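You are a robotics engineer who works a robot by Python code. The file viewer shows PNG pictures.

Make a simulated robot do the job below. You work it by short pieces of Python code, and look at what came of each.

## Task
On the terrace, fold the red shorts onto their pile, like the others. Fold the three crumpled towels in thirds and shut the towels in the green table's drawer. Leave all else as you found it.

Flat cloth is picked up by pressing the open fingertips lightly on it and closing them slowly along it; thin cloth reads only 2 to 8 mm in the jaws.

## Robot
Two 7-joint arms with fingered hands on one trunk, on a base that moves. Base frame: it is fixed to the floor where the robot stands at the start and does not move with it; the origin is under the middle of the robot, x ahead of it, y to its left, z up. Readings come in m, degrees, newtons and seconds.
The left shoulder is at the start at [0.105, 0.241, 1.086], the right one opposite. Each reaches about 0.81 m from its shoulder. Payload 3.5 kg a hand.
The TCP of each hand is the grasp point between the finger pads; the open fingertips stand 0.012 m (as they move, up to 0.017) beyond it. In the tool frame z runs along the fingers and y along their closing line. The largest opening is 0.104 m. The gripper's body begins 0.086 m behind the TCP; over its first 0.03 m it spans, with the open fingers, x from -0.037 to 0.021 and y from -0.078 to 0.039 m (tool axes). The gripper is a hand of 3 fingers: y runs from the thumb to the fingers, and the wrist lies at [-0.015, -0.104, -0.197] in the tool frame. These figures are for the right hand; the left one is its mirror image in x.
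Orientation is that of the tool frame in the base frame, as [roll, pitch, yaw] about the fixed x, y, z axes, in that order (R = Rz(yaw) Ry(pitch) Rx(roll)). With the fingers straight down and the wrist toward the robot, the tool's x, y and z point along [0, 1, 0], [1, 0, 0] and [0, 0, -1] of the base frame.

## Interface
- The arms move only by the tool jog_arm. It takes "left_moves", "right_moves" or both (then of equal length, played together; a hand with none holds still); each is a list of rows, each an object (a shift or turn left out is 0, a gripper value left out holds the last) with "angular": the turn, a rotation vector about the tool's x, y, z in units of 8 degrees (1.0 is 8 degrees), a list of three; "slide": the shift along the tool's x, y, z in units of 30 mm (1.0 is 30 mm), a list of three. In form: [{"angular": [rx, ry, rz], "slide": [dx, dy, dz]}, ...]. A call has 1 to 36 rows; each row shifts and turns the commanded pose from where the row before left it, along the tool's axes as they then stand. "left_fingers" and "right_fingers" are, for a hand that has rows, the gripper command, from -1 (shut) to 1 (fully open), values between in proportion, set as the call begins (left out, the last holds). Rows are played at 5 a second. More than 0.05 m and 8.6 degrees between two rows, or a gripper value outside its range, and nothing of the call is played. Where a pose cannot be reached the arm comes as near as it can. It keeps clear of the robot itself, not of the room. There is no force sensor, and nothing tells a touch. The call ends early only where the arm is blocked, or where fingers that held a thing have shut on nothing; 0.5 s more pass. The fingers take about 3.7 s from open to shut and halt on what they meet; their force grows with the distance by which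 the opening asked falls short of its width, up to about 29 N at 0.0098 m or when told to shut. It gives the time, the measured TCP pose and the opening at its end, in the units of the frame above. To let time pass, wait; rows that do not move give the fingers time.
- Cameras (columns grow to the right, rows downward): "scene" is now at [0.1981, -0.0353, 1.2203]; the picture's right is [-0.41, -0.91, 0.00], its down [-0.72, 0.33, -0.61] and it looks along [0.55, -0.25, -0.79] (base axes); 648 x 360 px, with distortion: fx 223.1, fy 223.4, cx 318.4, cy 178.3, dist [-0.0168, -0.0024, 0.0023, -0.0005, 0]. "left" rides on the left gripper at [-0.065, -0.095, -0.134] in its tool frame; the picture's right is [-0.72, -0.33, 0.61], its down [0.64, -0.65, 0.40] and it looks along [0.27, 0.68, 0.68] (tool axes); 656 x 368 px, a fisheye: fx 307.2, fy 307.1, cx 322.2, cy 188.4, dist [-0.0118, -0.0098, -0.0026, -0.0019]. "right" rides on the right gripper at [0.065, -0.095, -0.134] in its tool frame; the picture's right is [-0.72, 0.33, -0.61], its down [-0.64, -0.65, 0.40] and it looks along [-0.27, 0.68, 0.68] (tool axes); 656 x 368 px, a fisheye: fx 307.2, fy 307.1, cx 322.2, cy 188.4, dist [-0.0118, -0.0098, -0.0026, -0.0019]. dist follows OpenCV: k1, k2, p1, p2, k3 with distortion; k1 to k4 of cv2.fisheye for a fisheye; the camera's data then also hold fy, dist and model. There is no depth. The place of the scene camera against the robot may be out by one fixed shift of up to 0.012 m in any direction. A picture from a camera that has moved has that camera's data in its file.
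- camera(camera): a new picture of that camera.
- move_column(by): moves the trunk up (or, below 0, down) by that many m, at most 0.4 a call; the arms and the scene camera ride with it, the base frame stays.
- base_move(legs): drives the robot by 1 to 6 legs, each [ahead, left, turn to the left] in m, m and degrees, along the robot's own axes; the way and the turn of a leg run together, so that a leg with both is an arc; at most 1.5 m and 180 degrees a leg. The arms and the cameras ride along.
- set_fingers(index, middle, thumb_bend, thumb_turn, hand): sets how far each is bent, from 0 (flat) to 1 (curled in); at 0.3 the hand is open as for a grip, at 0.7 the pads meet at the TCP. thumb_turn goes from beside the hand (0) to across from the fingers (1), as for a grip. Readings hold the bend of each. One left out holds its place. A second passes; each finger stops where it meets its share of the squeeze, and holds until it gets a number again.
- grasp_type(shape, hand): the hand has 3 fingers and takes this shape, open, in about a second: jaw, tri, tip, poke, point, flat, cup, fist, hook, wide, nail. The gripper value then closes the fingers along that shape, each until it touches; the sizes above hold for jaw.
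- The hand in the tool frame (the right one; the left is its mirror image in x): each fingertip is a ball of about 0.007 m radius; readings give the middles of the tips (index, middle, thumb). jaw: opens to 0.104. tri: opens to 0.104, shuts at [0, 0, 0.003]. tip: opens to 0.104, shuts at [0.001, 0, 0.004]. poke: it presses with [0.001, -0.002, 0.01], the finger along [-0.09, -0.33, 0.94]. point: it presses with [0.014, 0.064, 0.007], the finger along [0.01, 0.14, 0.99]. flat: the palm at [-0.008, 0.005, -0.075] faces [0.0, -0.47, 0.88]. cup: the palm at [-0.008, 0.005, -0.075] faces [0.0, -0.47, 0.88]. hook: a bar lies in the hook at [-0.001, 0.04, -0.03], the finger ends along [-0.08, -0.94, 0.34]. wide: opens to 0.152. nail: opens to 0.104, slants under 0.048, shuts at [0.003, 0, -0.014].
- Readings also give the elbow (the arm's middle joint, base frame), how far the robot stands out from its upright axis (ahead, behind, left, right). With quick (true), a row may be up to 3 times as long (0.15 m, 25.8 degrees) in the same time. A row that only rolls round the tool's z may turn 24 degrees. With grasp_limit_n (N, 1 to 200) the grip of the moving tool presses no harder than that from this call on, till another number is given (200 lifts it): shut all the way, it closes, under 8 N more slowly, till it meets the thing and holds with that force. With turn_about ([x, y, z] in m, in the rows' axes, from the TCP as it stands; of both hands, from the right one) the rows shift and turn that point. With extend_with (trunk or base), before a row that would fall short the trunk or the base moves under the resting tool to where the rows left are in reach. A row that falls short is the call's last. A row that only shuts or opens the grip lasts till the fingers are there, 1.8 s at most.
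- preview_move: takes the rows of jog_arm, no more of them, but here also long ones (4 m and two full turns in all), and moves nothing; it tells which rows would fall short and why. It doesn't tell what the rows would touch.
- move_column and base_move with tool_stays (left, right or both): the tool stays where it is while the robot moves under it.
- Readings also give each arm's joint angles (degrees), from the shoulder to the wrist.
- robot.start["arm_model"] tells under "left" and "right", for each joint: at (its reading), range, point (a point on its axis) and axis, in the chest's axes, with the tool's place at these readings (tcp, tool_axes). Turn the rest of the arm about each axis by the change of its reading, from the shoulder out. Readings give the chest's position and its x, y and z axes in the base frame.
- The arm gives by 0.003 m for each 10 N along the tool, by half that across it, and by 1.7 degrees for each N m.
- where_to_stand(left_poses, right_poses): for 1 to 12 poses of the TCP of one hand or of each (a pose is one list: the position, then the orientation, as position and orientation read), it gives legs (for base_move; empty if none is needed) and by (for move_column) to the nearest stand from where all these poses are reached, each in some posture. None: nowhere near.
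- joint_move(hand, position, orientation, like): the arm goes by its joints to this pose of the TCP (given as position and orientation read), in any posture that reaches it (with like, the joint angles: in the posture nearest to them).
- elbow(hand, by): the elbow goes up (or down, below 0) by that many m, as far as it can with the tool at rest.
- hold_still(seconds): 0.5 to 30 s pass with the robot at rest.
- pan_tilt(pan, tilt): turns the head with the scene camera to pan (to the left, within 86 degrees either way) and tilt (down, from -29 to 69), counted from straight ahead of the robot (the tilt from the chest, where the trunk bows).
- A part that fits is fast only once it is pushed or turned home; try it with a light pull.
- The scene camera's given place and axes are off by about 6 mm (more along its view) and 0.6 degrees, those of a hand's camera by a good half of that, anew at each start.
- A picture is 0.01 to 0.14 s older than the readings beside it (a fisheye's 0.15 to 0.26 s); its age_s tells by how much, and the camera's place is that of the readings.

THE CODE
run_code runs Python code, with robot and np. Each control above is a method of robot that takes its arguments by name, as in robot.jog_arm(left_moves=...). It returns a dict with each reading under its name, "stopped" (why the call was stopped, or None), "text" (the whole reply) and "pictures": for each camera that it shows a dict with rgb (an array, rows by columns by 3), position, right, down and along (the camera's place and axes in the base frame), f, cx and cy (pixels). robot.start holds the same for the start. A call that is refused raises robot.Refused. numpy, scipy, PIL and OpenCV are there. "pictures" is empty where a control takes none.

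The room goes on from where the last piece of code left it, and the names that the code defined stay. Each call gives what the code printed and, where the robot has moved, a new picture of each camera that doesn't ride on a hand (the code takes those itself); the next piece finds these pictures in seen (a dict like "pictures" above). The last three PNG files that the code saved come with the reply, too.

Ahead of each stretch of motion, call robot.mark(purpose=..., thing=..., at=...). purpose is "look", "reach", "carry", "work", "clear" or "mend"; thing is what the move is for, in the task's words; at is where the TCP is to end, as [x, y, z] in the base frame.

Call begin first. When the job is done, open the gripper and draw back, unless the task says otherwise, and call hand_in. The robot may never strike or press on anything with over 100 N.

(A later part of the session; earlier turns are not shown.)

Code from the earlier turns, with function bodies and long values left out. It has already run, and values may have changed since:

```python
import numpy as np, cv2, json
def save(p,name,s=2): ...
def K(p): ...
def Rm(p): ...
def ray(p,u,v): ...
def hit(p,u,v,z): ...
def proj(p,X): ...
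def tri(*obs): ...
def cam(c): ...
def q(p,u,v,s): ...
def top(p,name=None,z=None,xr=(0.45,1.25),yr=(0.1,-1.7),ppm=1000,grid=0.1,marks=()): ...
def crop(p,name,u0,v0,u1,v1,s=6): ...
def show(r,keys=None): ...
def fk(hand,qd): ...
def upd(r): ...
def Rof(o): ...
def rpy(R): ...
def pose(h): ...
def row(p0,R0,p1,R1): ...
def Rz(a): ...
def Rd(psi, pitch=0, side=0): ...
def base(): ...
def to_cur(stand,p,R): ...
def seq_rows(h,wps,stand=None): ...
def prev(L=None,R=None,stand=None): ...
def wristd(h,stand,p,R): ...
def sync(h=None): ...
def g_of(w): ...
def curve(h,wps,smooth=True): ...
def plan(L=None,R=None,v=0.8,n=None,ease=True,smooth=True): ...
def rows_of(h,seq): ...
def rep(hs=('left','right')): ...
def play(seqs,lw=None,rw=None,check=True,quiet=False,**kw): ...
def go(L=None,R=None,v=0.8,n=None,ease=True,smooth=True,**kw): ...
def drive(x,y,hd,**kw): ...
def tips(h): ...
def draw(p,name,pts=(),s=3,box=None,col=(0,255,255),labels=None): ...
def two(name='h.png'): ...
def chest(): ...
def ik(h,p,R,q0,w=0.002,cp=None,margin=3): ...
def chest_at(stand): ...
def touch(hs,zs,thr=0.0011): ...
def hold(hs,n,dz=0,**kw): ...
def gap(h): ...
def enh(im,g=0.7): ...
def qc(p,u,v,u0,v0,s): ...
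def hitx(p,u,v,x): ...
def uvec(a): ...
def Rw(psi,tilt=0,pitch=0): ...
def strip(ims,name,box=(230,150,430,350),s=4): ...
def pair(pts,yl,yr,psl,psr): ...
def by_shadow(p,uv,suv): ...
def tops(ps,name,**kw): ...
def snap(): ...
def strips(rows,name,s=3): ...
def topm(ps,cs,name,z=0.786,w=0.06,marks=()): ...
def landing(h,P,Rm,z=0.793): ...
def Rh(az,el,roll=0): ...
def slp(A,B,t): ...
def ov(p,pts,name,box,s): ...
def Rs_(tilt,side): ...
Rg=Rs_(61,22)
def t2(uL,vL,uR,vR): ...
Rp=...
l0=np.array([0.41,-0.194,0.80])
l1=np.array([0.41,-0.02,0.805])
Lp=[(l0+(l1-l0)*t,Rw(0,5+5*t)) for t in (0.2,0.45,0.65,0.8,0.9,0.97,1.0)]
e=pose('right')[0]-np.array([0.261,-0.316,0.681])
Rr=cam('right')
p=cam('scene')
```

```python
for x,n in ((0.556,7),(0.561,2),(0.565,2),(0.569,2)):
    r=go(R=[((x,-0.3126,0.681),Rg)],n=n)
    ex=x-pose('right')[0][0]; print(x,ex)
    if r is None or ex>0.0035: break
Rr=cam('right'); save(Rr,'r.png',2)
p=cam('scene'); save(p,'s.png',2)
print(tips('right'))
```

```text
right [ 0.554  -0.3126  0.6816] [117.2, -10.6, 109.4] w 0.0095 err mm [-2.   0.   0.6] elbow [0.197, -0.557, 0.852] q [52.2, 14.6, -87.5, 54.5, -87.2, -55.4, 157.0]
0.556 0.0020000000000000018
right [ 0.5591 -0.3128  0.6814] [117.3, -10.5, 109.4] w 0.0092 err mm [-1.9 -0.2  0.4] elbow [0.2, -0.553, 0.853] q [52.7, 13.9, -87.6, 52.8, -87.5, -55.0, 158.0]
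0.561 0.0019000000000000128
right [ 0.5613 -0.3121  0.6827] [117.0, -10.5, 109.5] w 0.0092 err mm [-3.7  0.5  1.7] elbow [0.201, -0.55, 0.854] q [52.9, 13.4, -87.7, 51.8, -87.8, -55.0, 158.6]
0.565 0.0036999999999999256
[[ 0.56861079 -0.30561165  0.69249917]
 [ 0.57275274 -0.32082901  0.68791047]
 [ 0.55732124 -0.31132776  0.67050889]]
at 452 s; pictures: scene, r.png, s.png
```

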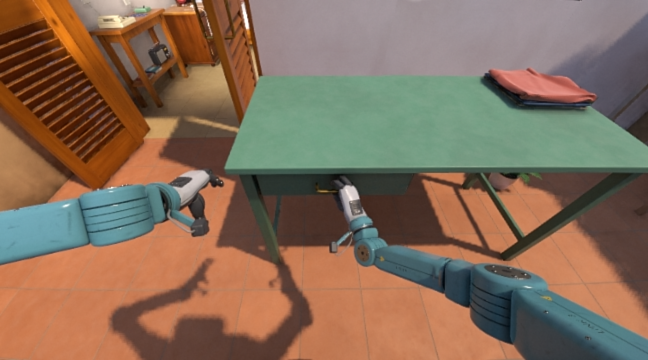

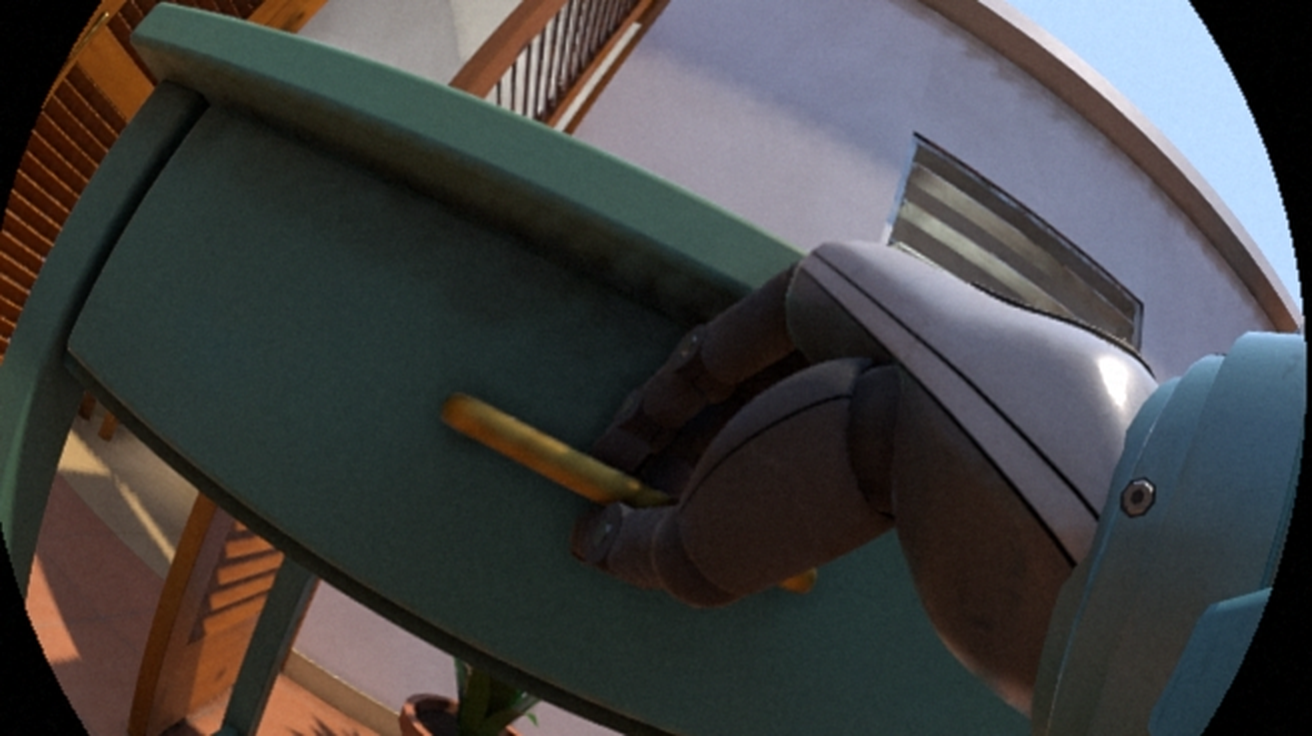

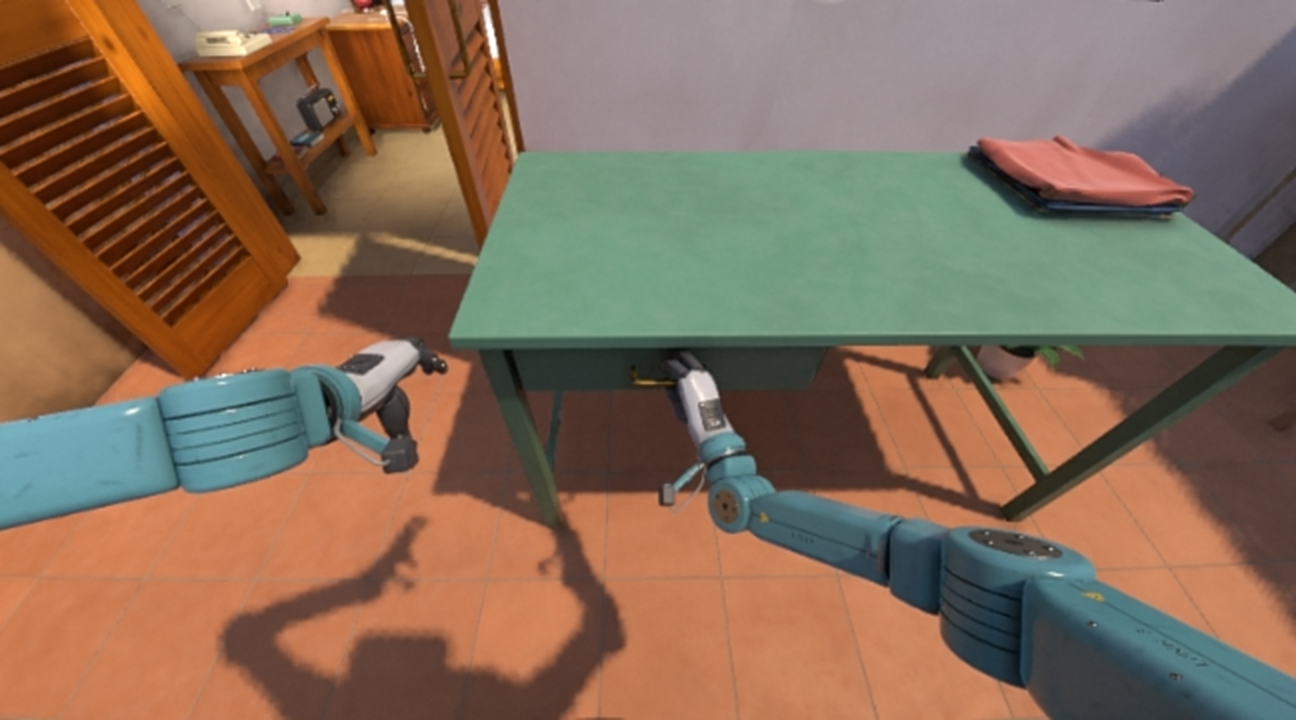

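```python
robot.mark(purpose='clear',thing="green table's drawer",at=[0.38,-0.40,0.70])
r=go(R=[((0.5555,-0.3126,0.681),Rg)],n=4,rw=0.042)
print(tips('right'))
r=go(R=[((0.51,-0.316,0.681),Rg)],n=4)
r=go(R=[((0.45,-0.35,0.688),Rg),((0.38,-0.40,0.70),Rg)],v=0.6,rw=0.10)
Rr=cam('right'); save(Rr,'r.png',2)
p=cam('scene'); save(p,'s.png',2)
crop(p,'c.png',215,150,435,215,6)
```

```text
right [ 0.5504 -0.3126  0.6801] [117.1, -10.5, 109.5] w 0.0451 err mm [-5.1  0.  -0.9] elbow [0.195, -0.557, 0.851] q [51.7, 14.7, -87.5, 54.7, -87.5, -55.7, 156.8]
[[ 0.56463297 -0.3064379   0.7045745 ]
 [ 0.57316397 -0.32169572  0.70590154]
 [ 0.53937373 -0.31087365  0.65420442]]
right [ 0.5094 -0.3159  0.682 ] [117.2, -10.5, 109.5] w 0.0422 err mm [-0.6  0.1  1. ] elbow [0.174, -0.587, 0.844] q [47.5, 20.5, -86.5, 67.5, -86.2, -58.1, 148.8]
right [ 0.3787 -0.4005  0.7004] [117.3, -10.5, 109.4] w 0.0979 err mm [-1.3 -0.5  0.4] elbow [0.101, -0.698, 0.867] q [36.2, 44.0, -89.8, 98.2, -90.5, -68.6, 141.5]
at 456 s; pictures: scene, r.png, s.png, c.png
```

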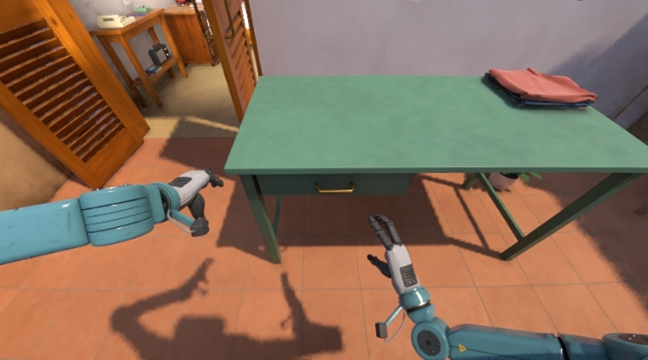

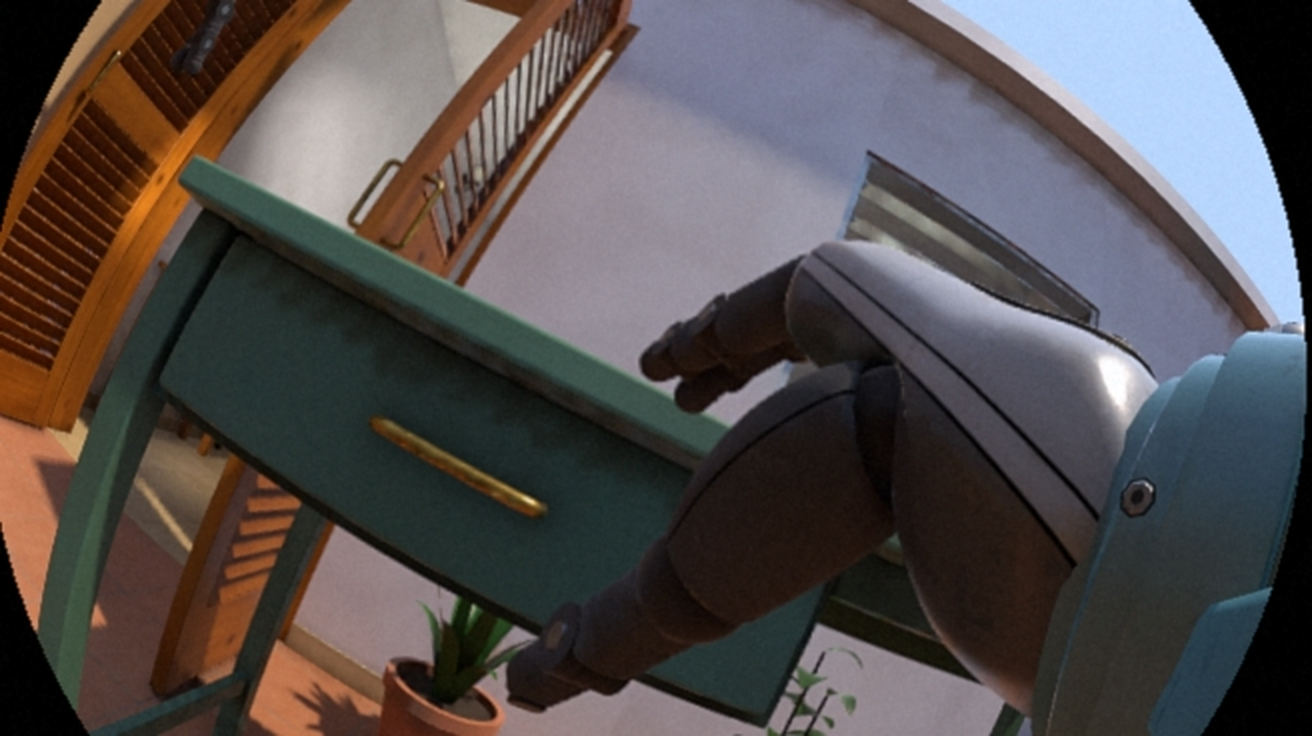

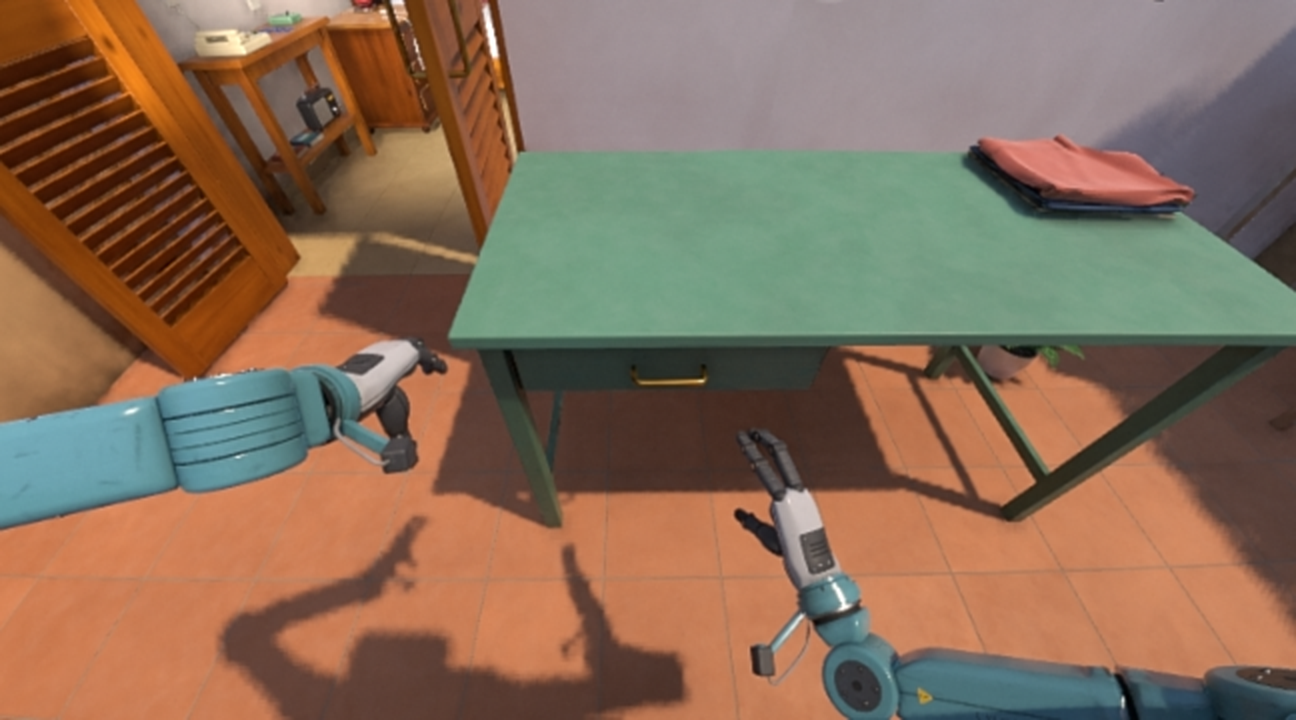

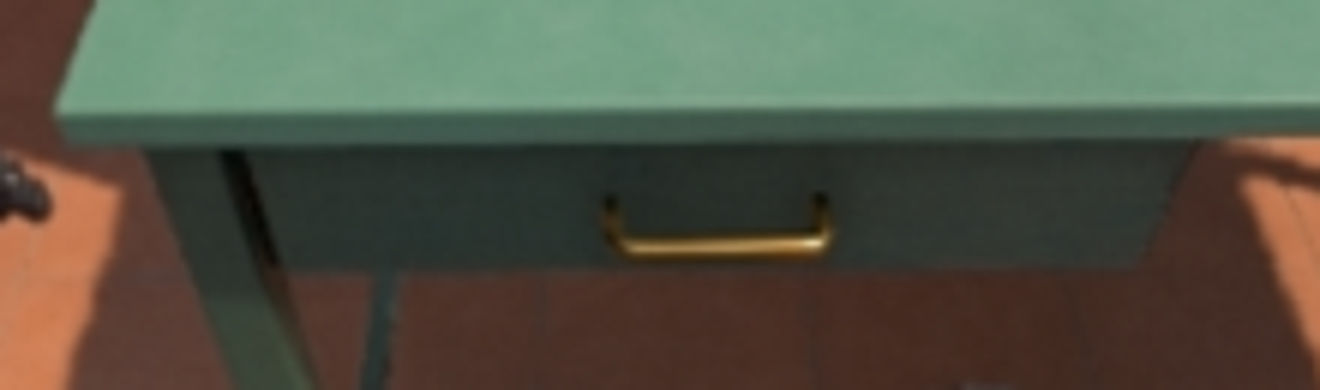

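```python
print(tri(q(Rr,378,426,2),qc(p,615,243,215,150,6)), tri(q(Rr,540,510,2),qc(p,826,240,215,150,6)))
crop(p,'c.png',470,55,615,120,9)
top(p,'t.png',z=0.82,xr=(0.78,1.22),yr=(-0.92,-1.42),ppm=2000,grid=0.05)
```

```text
(array([ 0.5563, -0.2614,  0.6799]), [0.002, 0.002]) (array([ 0.5573, -0.3712,  0.682 ]), [0.0023, 0.0023])
at 456 s; pictures: c.png, t.png
```

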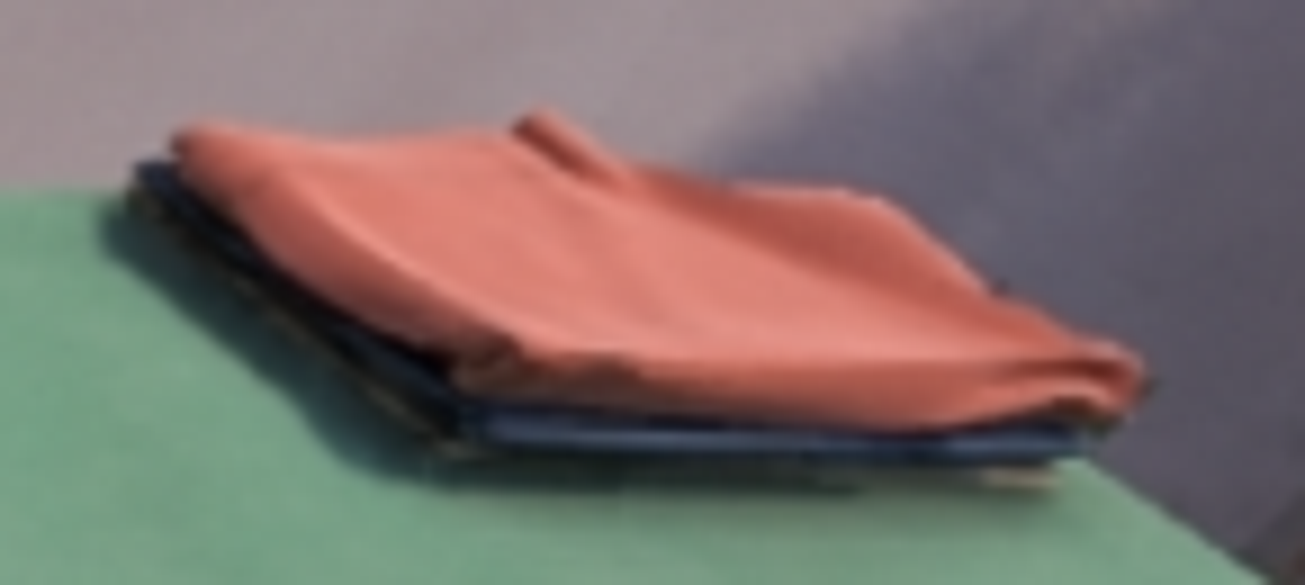

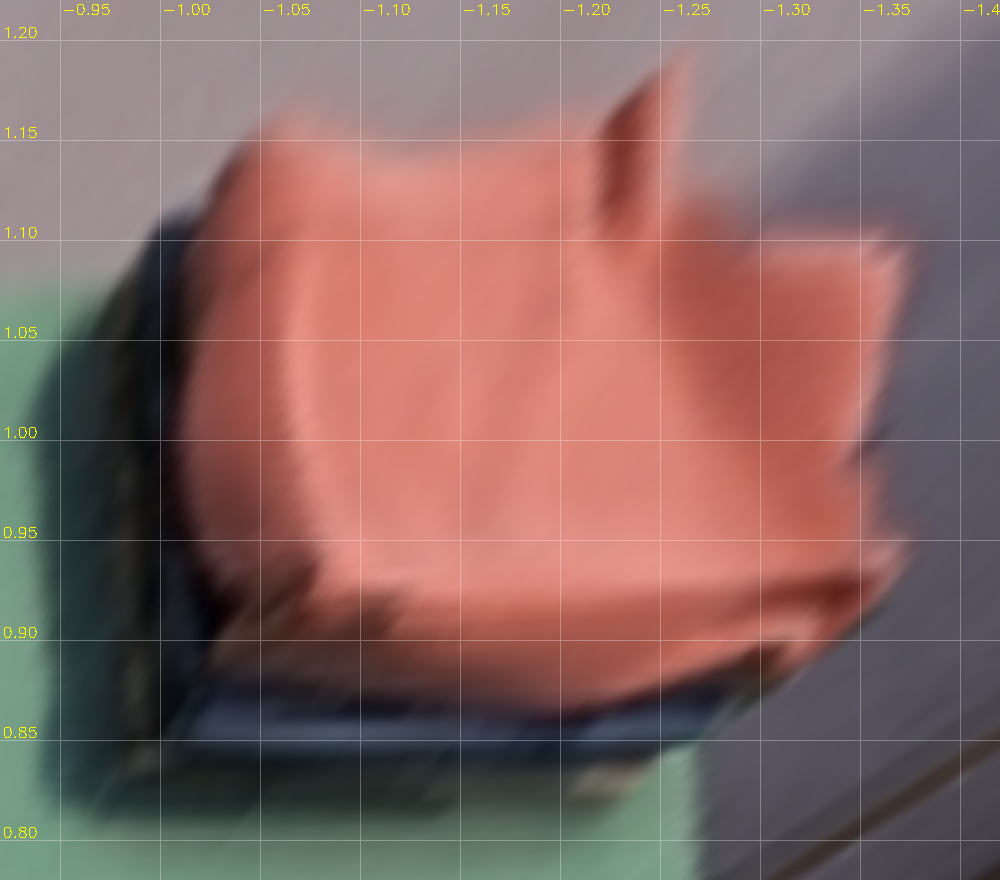

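Request:
hand_in()

```text
Handed in.
```

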